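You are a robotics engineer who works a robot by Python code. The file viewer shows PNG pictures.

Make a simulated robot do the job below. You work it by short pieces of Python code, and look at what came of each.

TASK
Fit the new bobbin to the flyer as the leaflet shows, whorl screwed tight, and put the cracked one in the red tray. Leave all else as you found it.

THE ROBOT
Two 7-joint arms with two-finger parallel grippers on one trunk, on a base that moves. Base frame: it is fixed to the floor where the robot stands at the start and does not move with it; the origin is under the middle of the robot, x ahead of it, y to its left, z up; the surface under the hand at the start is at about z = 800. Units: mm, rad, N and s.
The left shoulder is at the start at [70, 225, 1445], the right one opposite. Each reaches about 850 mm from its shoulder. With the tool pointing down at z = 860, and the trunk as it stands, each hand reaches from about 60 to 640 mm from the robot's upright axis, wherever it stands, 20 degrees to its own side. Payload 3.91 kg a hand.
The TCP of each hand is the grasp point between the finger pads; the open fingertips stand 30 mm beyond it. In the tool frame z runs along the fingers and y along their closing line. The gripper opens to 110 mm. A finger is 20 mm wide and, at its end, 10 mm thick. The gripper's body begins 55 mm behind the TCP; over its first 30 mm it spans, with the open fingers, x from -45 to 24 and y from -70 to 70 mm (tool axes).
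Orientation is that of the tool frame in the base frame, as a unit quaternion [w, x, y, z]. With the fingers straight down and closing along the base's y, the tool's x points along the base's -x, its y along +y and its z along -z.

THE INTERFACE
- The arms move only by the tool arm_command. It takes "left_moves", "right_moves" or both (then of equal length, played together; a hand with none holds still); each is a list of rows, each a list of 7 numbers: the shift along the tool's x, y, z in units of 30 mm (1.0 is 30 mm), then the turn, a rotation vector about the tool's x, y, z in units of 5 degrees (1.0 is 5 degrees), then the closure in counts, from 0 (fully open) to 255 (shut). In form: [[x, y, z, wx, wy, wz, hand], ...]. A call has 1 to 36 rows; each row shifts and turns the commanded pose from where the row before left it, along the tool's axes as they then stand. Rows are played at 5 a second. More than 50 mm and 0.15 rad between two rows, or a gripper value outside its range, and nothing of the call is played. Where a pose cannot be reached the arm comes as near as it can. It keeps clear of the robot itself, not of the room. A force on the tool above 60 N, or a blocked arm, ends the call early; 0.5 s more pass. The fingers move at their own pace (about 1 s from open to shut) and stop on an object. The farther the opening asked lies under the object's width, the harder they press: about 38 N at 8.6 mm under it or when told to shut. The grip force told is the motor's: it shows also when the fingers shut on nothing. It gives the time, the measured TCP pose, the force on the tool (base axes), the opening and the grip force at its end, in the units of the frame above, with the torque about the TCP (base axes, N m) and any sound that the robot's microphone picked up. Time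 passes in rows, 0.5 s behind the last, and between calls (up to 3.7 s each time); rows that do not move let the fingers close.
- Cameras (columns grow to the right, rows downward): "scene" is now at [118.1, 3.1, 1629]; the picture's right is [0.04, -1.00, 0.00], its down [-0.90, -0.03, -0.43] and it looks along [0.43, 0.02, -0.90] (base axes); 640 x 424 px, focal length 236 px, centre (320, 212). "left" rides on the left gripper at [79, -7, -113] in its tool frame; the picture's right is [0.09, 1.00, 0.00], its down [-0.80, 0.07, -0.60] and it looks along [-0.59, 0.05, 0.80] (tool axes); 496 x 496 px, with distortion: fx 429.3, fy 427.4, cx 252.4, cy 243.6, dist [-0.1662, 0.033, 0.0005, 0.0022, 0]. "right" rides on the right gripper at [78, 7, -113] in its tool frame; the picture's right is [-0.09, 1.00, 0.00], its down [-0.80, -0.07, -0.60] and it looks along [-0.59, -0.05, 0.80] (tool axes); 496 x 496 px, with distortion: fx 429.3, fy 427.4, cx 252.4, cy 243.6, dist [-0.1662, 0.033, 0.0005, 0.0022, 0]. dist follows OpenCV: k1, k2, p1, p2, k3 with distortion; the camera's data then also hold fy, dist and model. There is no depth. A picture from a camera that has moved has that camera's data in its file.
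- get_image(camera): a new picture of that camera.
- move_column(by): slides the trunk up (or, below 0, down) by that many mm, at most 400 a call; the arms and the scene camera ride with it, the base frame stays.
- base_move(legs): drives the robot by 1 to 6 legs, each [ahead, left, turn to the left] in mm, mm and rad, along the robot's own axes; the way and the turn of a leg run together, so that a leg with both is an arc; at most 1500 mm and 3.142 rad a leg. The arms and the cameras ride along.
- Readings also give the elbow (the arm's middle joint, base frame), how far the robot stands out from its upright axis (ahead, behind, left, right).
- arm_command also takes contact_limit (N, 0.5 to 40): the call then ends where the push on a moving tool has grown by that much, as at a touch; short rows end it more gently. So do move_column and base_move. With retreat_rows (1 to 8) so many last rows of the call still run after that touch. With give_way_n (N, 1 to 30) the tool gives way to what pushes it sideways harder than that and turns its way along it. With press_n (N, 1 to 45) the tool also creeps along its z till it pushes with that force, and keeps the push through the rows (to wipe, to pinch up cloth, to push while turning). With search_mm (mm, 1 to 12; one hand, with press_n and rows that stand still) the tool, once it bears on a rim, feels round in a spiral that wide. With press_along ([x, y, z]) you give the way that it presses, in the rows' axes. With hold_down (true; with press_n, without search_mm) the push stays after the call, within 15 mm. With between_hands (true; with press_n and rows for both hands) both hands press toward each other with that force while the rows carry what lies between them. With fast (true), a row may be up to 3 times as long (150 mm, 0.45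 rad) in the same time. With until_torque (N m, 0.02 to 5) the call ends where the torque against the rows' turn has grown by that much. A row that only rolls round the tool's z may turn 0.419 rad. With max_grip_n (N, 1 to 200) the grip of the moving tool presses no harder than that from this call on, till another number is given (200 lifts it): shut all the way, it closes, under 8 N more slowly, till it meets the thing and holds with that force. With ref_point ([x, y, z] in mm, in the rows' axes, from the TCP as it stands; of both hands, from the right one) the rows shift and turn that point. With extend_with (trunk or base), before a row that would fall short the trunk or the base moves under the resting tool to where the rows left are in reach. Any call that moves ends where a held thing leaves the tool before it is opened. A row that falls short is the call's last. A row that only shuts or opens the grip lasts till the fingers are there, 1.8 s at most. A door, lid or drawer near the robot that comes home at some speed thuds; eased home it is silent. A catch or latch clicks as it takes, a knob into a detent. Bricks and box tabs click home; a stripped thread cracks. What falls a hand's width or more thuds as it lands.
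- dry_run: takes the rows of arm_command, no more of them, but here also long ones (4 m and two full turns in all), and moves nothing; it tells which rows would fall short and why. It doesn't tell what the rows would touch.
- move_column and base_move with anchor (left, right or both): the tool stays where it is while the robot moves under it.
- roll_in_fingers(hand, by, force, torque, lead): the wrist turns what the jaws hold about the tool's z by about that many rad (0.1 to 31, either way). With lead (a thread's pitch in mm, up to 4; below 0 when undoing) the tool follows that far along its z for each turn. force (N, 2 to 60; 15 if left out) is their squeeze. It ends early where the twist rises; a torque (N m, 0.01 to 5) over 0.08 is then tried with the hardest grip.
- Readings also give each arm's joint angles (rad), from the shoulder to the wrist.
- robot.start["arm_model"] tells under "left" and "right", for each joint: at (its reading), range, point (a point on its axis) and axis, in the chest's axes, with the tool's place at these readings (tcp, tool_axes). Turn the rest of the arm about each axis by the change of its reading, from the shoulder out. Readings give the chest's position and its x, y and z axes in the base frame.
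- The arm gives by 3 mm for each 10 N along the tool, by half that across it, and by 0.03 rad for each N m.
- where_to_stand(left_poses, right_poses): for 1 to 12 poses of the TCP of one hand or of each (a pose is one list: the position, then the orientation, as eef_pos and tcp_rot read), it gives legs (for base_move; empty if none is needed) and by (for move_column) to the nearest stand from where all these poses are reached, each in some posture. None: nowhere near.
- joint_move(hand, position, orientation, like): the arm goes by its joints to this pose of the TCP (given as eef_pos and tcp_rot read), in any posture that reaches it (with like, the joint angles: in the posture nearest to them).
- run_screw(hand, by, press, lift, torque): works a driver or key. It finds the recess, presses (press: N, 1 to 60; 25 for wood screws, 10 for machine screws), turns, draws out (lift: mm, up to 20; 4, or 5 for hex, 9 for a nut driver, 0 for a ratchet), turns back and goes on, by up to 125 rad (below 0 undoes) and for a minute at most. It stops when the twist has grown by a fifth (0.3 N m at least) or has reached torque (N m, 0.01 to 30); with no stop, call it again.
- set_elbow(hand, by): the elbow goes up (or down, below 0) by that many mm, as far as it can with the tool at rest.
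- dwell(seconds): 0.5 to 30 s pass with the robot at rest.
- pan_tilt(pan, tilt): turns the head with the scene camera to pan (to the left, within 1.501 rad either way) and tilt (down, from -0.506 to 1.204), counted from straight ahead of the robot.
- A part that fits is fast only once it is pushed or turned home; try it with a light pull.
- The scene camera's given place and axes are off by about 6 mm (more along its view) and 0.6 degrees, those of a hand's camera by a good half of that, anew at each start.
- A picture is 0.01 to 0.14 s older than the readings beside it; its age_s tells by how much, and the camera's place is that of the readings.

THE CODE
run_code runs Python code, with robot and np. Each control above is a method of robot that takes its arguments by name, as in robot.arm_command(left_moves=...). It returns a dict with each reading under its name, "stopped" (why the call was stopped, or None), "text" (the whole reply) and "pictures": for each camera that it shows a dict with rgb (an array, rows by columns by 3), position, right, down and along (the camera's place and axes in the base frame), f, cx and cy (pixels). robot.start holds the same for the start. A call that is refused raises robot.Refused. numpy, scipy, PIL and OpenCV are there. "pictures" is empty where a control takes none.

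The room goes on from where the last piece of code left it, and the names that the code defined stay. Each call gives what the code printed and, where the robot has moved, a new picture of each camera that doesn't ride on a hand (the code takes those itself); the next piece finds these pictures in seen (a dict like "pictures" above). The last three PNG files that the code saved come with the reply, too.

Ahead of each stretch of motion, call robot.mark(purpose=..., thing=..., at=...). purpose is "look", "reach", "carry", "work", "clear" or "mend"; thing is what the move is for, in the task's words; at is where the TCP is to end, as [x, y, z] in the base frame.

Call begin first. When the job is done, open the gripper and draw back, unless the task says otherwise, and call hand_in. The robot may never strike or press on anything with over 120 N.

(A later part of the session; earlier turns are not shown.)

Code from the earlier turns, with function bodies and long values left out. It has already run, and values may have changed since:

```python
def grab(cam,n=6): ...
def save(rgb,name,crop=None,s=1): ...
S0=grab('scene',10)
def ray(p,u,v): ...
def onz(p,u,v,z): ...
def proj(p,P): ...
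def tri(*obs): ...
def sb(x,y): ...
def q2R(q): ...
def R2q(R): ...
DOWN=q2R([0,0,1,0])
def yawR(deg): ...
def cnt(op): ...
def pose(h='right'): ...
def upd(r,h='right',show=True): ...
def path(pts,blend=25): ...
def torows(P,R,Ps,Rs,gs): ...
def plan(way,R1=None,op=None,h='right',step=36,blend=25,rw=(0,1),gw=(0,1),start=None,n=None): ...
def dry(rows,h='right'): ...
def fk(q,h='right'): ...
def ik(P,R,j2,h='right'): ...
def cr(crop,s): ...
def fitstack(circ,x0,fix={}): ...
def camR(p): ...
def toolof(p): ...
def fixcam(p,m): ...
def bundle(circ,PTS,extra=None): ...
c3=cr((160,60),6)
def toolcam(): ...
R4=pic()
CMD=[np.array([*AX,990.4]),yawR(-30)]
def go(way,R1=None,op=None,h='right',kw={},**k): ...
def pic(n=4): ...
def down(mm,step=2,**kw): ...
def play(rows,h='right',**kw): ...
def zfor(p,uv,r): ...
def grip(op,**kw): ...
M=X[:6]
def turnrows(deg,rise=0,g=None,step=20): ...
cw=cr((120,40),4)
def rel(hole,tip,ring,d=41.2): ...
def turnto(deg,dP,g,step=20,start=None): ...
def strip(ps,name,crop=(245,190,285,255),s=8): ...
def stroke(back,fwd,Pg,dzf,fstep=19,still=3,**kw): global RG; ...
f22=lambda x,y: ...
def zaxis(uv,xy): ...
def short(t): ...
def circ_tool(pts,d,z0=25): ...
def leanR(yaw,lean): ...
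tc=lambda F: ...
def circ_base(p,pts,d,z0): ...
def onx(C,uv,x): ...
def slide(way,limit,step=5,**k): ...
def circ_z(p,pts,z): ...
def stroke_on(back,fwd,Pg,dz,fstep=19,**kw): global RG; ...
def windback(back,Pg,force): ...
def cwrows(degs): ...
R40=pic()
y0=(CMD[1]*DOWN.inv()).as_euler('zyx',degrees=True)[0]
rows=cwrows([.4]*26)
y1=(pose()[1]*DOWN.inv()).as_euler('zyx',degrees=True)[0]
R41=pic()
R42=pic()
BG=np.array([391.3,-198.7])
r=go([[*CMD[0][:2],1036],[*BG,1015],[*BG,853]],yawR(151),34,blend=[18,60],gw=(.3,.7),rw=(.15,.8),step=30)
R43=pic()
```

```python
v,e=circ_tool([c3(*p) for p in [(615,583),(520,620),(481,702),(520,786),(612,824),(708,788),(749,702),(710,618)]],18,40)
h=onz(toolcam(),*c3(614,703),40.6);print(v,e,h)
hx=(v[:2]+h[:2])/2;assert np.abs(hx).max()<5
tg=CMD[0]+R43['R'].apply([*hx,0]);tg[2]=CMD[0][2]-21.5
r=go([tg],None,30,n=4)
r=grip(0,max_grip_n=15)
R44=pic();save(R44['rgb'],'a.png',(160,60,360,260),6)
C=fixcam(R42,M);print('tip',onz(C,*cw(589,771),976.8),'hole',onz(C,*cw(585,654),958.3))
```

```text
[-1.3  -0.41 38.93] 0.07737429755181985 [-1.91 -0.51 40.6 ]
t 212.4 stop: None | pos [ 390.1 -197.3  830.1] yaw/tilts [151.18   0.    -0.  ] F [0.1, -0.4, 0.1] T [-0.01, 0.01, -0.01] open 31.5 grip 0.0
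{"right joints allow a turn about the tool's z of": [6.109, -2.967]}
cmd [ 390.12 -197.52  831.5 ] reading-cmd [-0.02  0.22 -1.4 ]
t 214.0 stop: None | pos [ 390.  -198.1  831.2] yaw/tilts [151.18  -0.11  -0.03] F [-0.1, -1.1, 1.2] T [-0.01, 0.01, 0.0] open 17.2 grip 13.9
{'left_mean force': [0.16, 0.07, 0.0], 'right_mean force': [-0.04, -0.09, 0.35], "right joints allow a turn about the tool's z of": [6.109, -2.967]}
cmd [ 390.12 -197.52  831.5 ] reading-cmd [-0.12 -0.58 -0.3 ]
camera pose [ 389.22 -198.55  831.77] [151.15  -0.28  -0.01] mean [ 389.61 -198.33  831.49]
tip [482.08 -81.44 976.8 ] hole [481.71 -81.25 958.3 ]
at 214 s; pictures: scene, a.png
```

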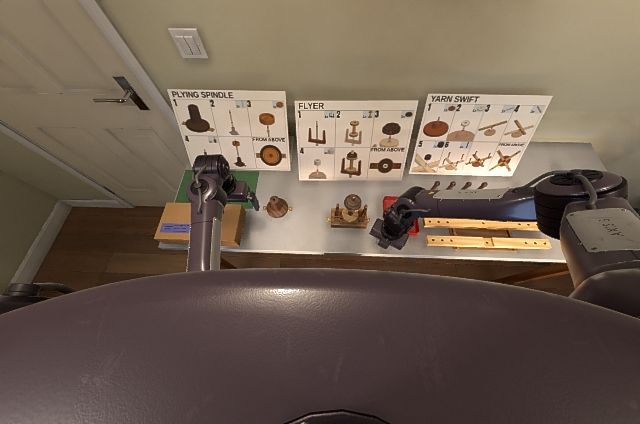

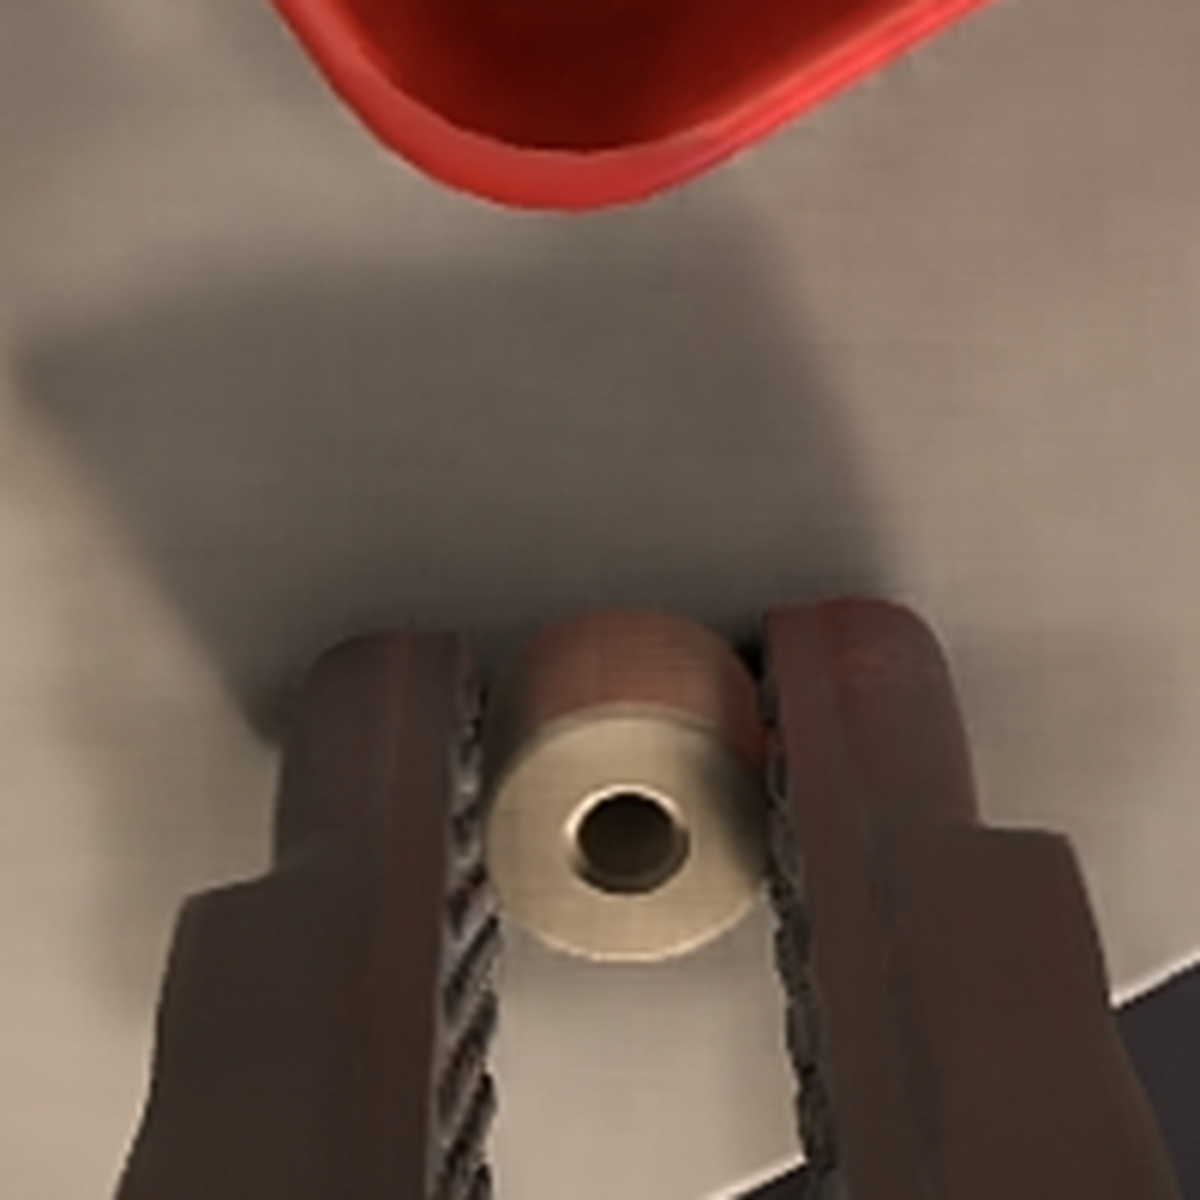

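```python
TP=np.array([481.9,-81.3])
robot.mark(purpose='carry',thing='white bearing, onto the spindle tip',at=[*TP,991])
r=go([[*CMD[0][:2],1025],[*TP,1036],[*TP,1020]],yawR(151),blend=[55,13],step=30);print(r['right_joint angles'])
R45=pic();save(R45['rgb'],'a.png',(160,40,360,240),6)
```

```text
t 217.5 stop: None | pos [ 481.6  -83.4 1017.8] yaw/tilts [151.04  -0.22  -0.06] F [-0.5, -0.4, 0.2] T [0.03, 0.05, 0.03] open 17.2 grip 14.2
{"right joints allow a turn about the tool's z of": [3.142, -3.316]}
cmd [ 481.9  -81.3 1020. ] reading-cmd [-0.3 -2.1 -2.2]
[1.395, 0.379, -1.854, 1.45, -1.201, -0.129, 0.005]
camera pose [ 483.17  -83.07 1019.09] [151.11  -0.24  -0.04] mean [ 482.39  -83.23 1018.45]
at 218 s; pictures: scene, a.png
```

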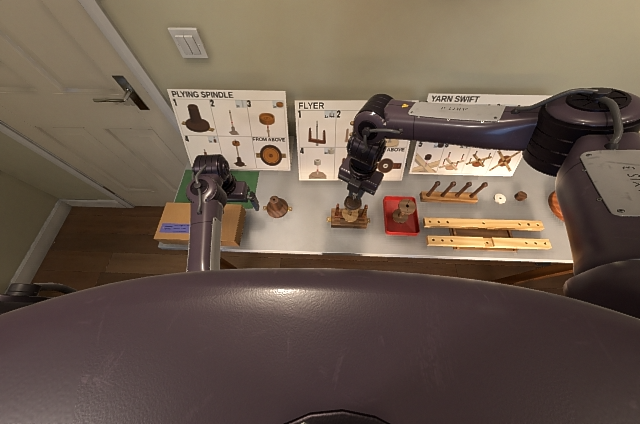

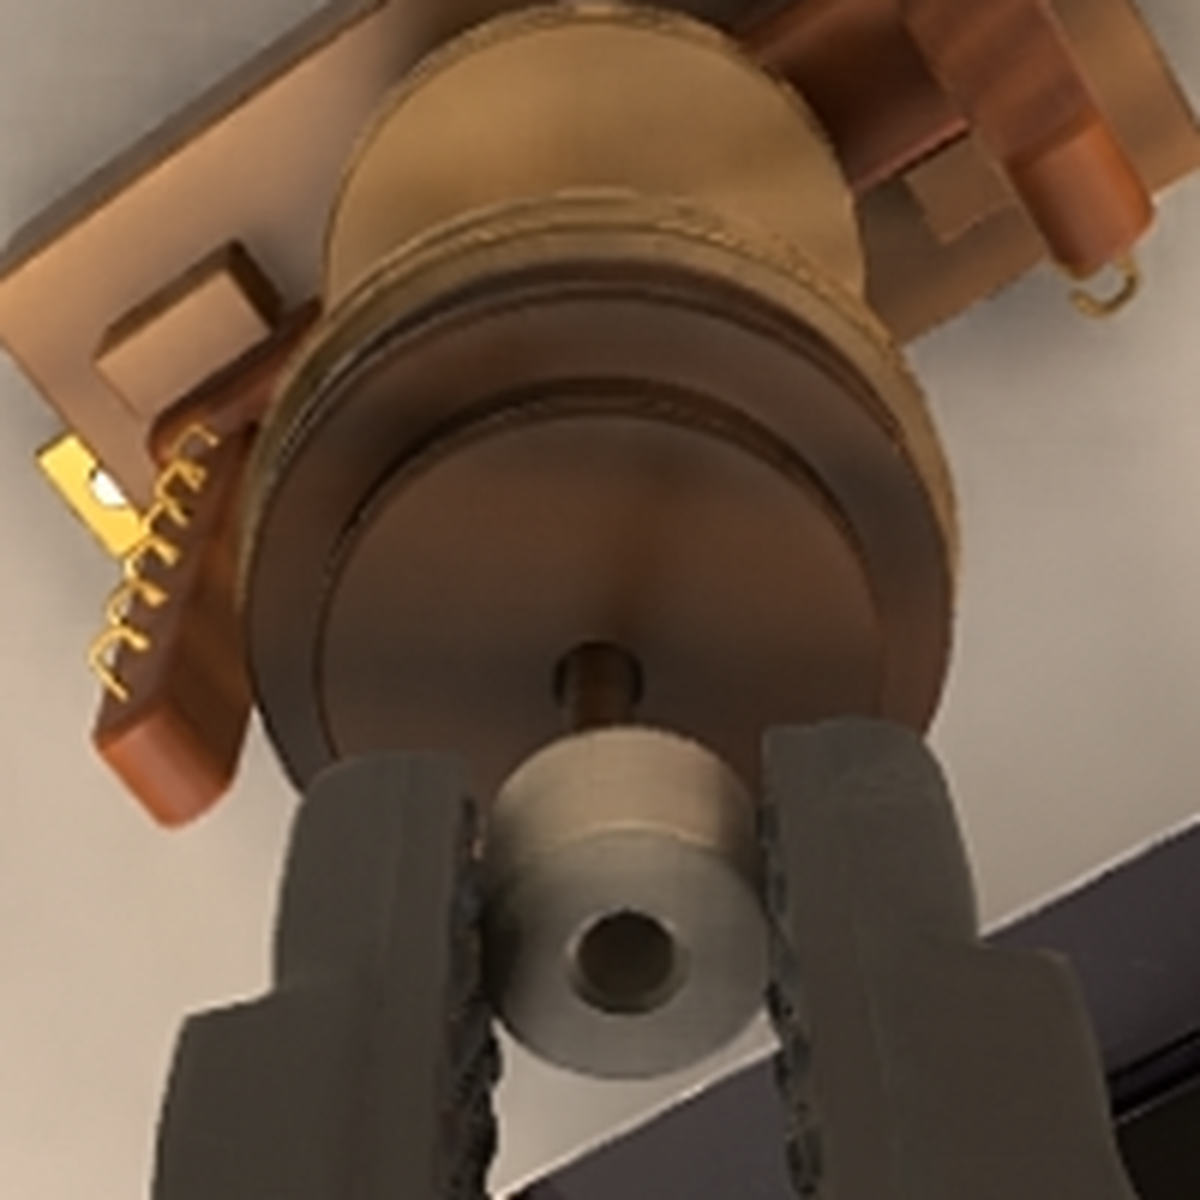

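```python
c45=cr((160,40),6);C=fixcam(R45,M)
hw=onz(C,*c45(598,683),958.3);hb=onz(C,*c45(626,958),R45['tcp'][2]-19.0);print(hw,hb)
d=(hw-hb)[:2]+[.2,-.1];print(d);assert np.abs(d).max()<3.5
xy=CMD[0][:2]+d*.9
r=slide([[*xy,1016.5],[*xy,1006],[*xy,997],[*xy,987]],5,step=[1.5,1.8,2.5,1.5])
R46=pic();save(np.hstack([R46['rgb'][60:260,160:360],R4['rgb'][60:260,160:360]]),'a.png',s=4)
```

```text
[482.88 -81.88 958.3 ] [482.65 -83.43 999.45]
[0.43 1.45]
t 222.0 stop: stopped in row 20 (right hand): the force on the tool changed by as much as was asked; the commanded pose now lies on the row's line, as far along as the tool got | pos [481.4 -79.6 990.8] yaw/tilts [151.18  -0.11  -0.03] F [-0.6, -1.4, -0.3] T [0.0, 0.03, -0.03] open 17.2 grip 14.0
{"right joints allow a turn about the tool's z of": [3.142, -3.316], 'stopped in row 20 (right hand)': "the force on the tool changed by as much as was asked; the commanded pose now lies on the row's line, as far along as the tool got"}
cmd [482.29 -79.99 993.  ]
camera pose [481.79 -79.44 991.06] [151.14  -0.12  -0.01] mean [481.6  -79.52 990.93]
at 222 s; pictures: scene, a.png
```

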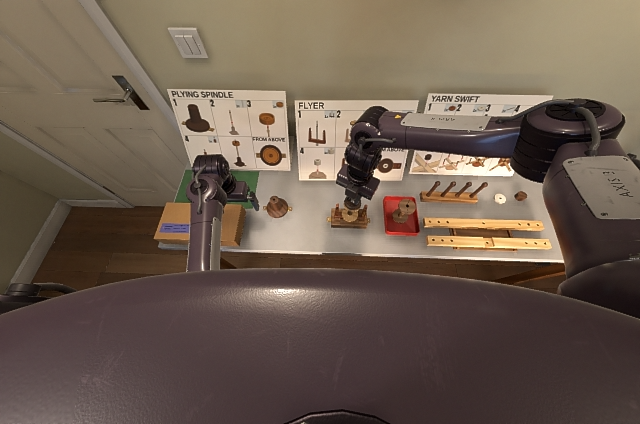

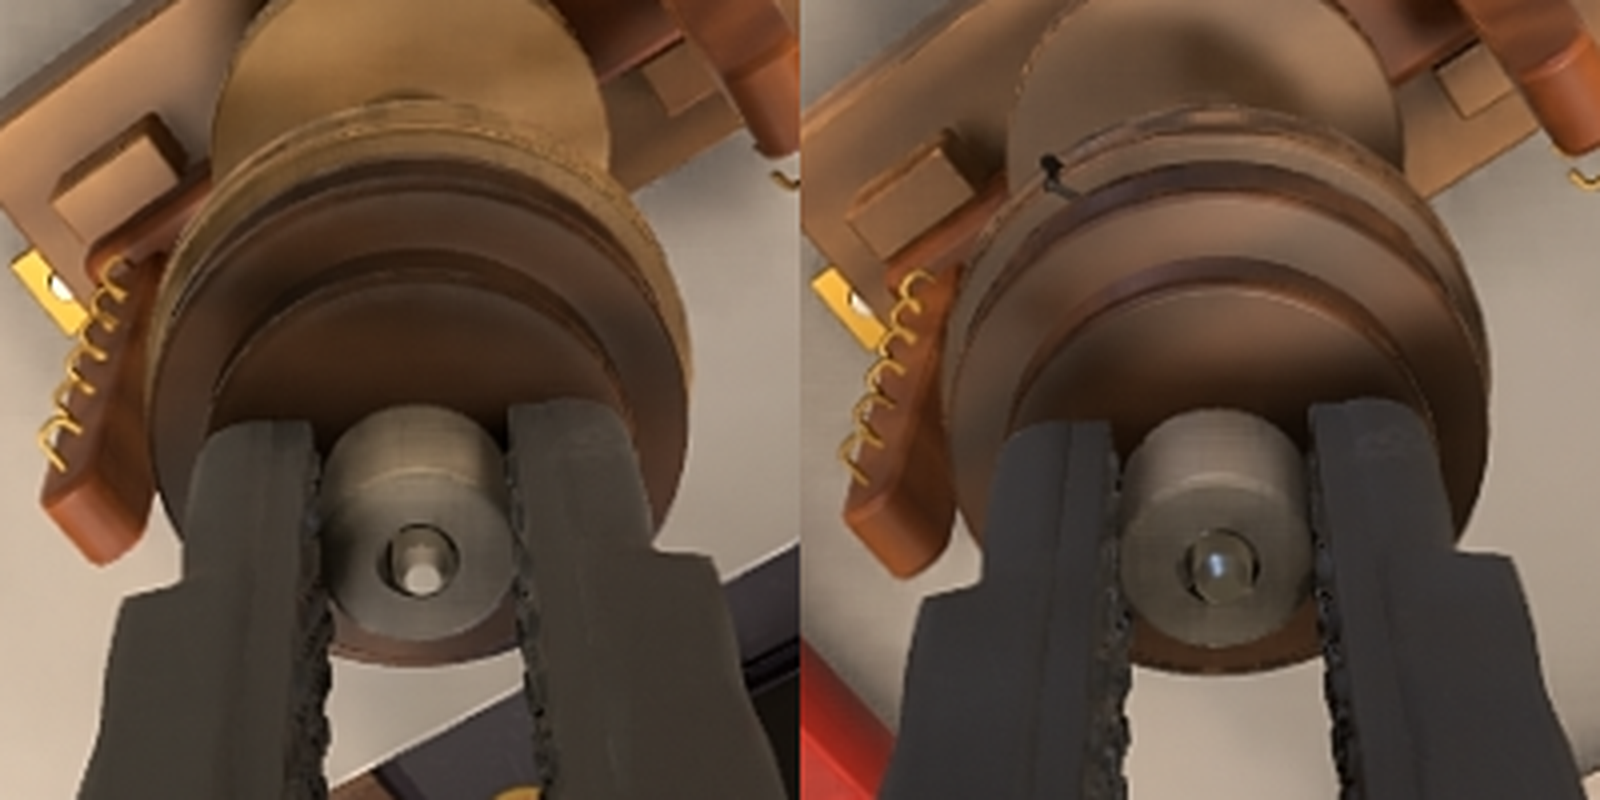

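```python
E=[505,-165,1070]
robot.mark(purpose='clear',thing='white bearing and flyer',at=E)
r=grip(36)
r=go([CMD[0]+[0,0,62],E],None,80,blend=28,gw=(.15,.9),step=28)
R47=pic();save(R47['rgb'],'a.png',s=2.2)
S5=grab('scene',8);save(np.vstack([S0['rgb'][80:270,140:640],S5['rgb'][80:270,140:640]]),'b.png',s=2.8)
```

```text
t 222.8 stop: None | pos [481.8 -79.4 990.4] yaw/tilts [151.18  -0.11  -0.03] F [0.6, 0.3, -0.1] T [0.0, 0.0, 0.02] open 36.1 grip 0.2
{'left_mean force': [0.05, 0.09, 0.06], 'right_mean force': [-0.11, -0.2, -0.14], "right joints allow a turn about the tool's z of": [3.142, -3.316]}
cmd [482.29 -79.99 993.  ] reading-cmd [-0.49  0.59 -2.6 ]
t 224.6 stop: None | pos [ 503.2 -166.4 1067.6] yaw/tilts [151.29  -0.25   0.05] F [-0.6, -0.7, 0.1] T [0.01, -0.05, 0.0] open 80.5 grip 0.1
{"right joints allow a turn about the tool's z of": [3.142, -3.142]}
cmd [ 505. -165. 1070.] reading-cmd [-1.8 -1.4 -2.4]
camera pose [ 503.18 -167.23 1068.45] [151.31  -0.38   0.09] mean [ 503.19 -166.82 1068.02]
at 225 s; pictures: scene, a.png, b.png
```

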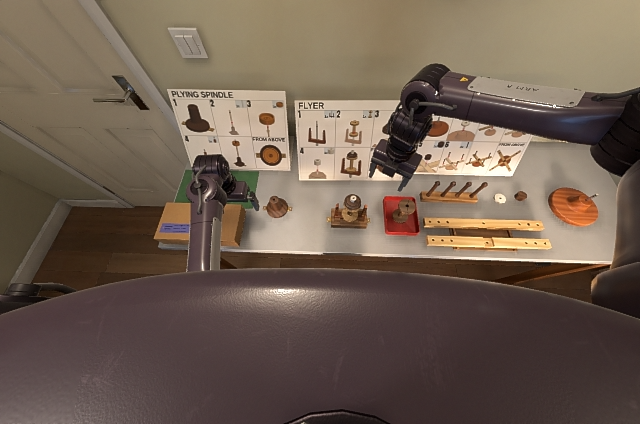

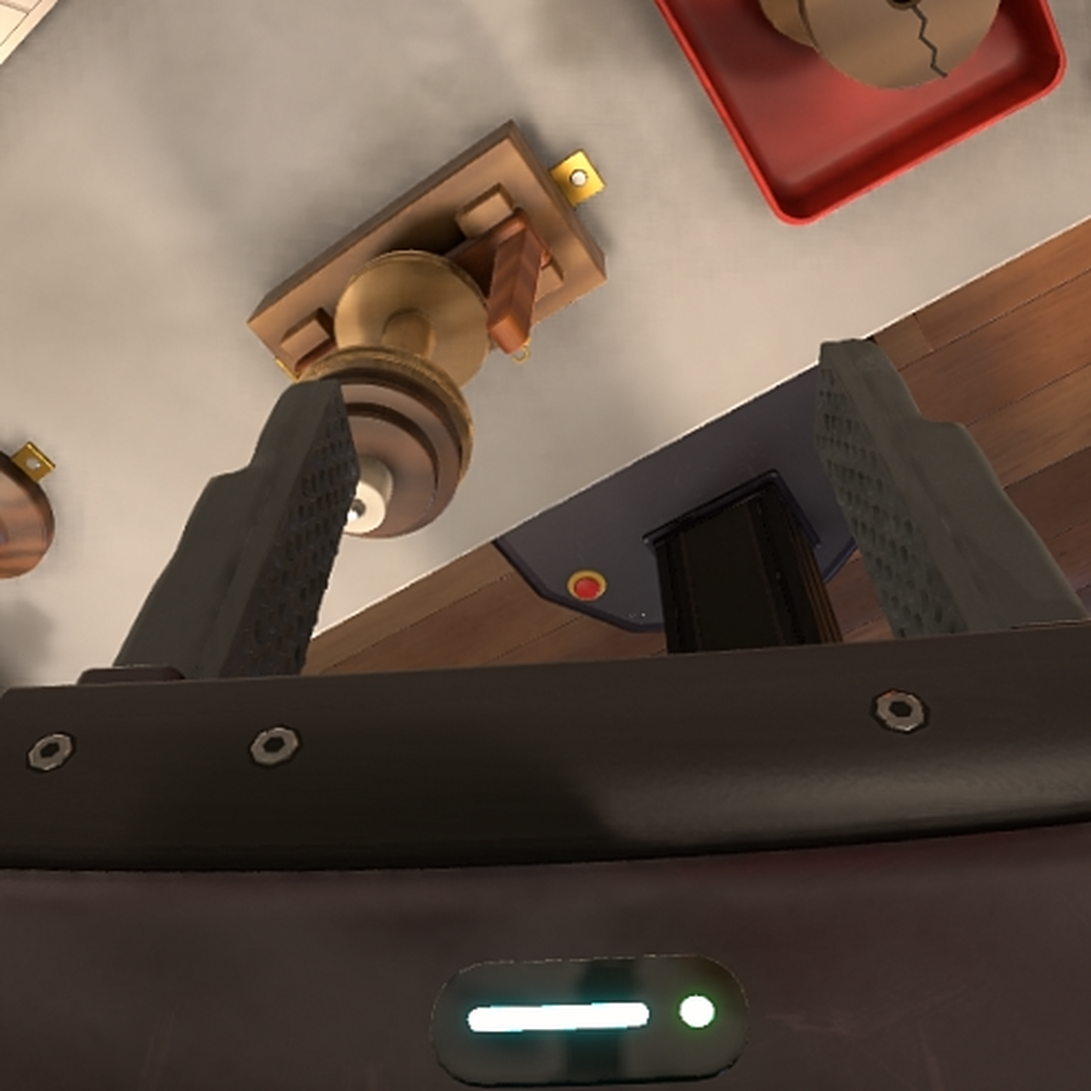

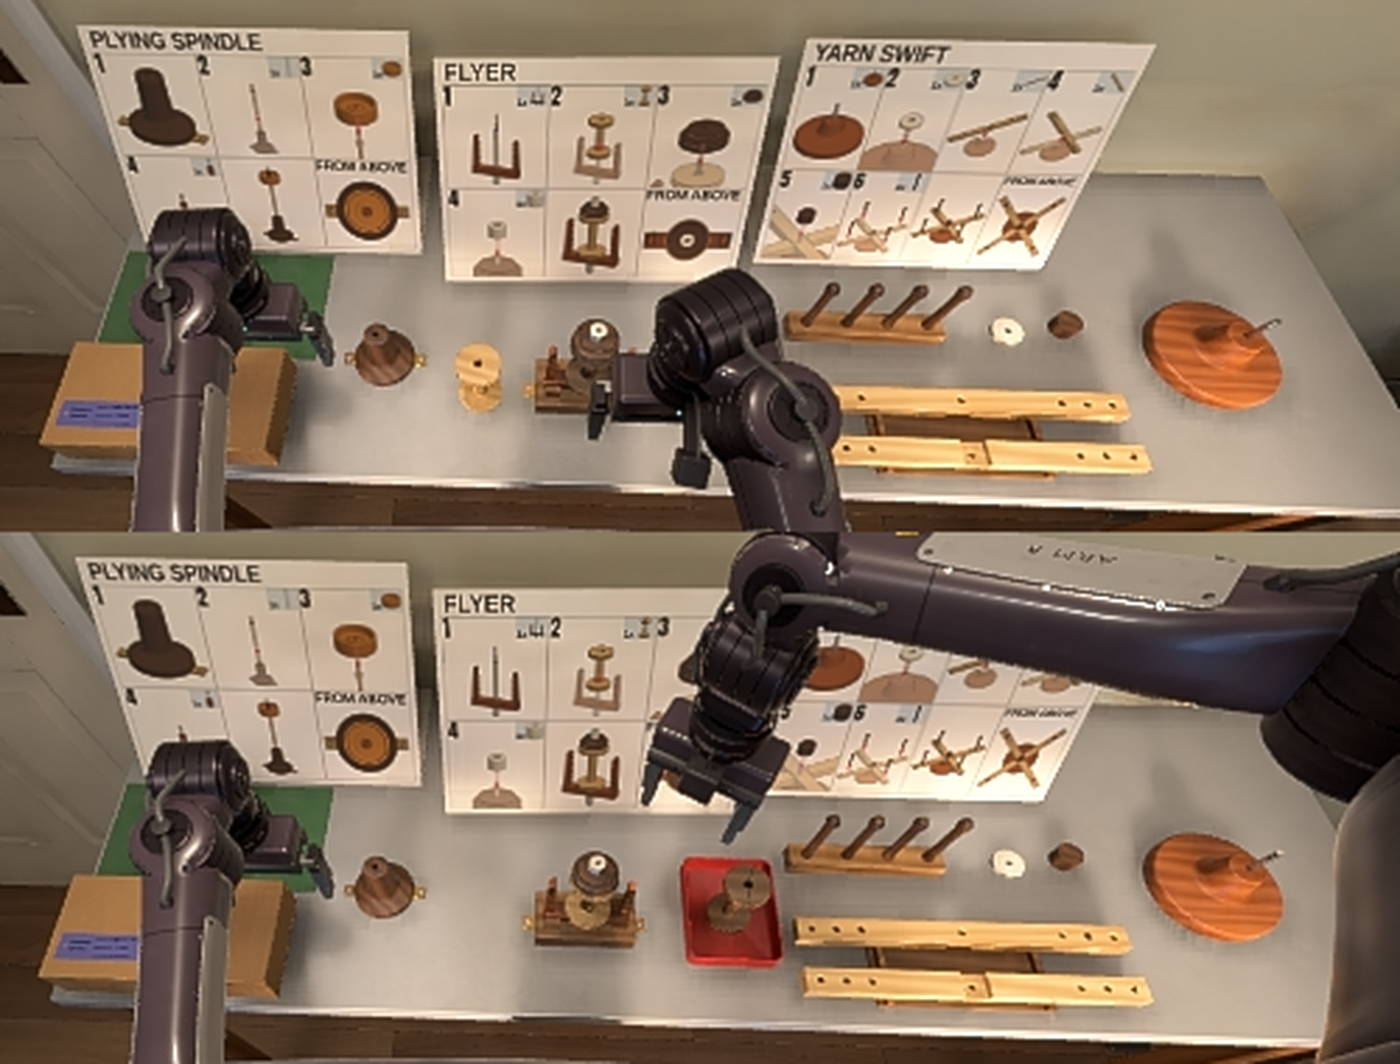

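Request:
hand_in()

```text
Handed in.
```

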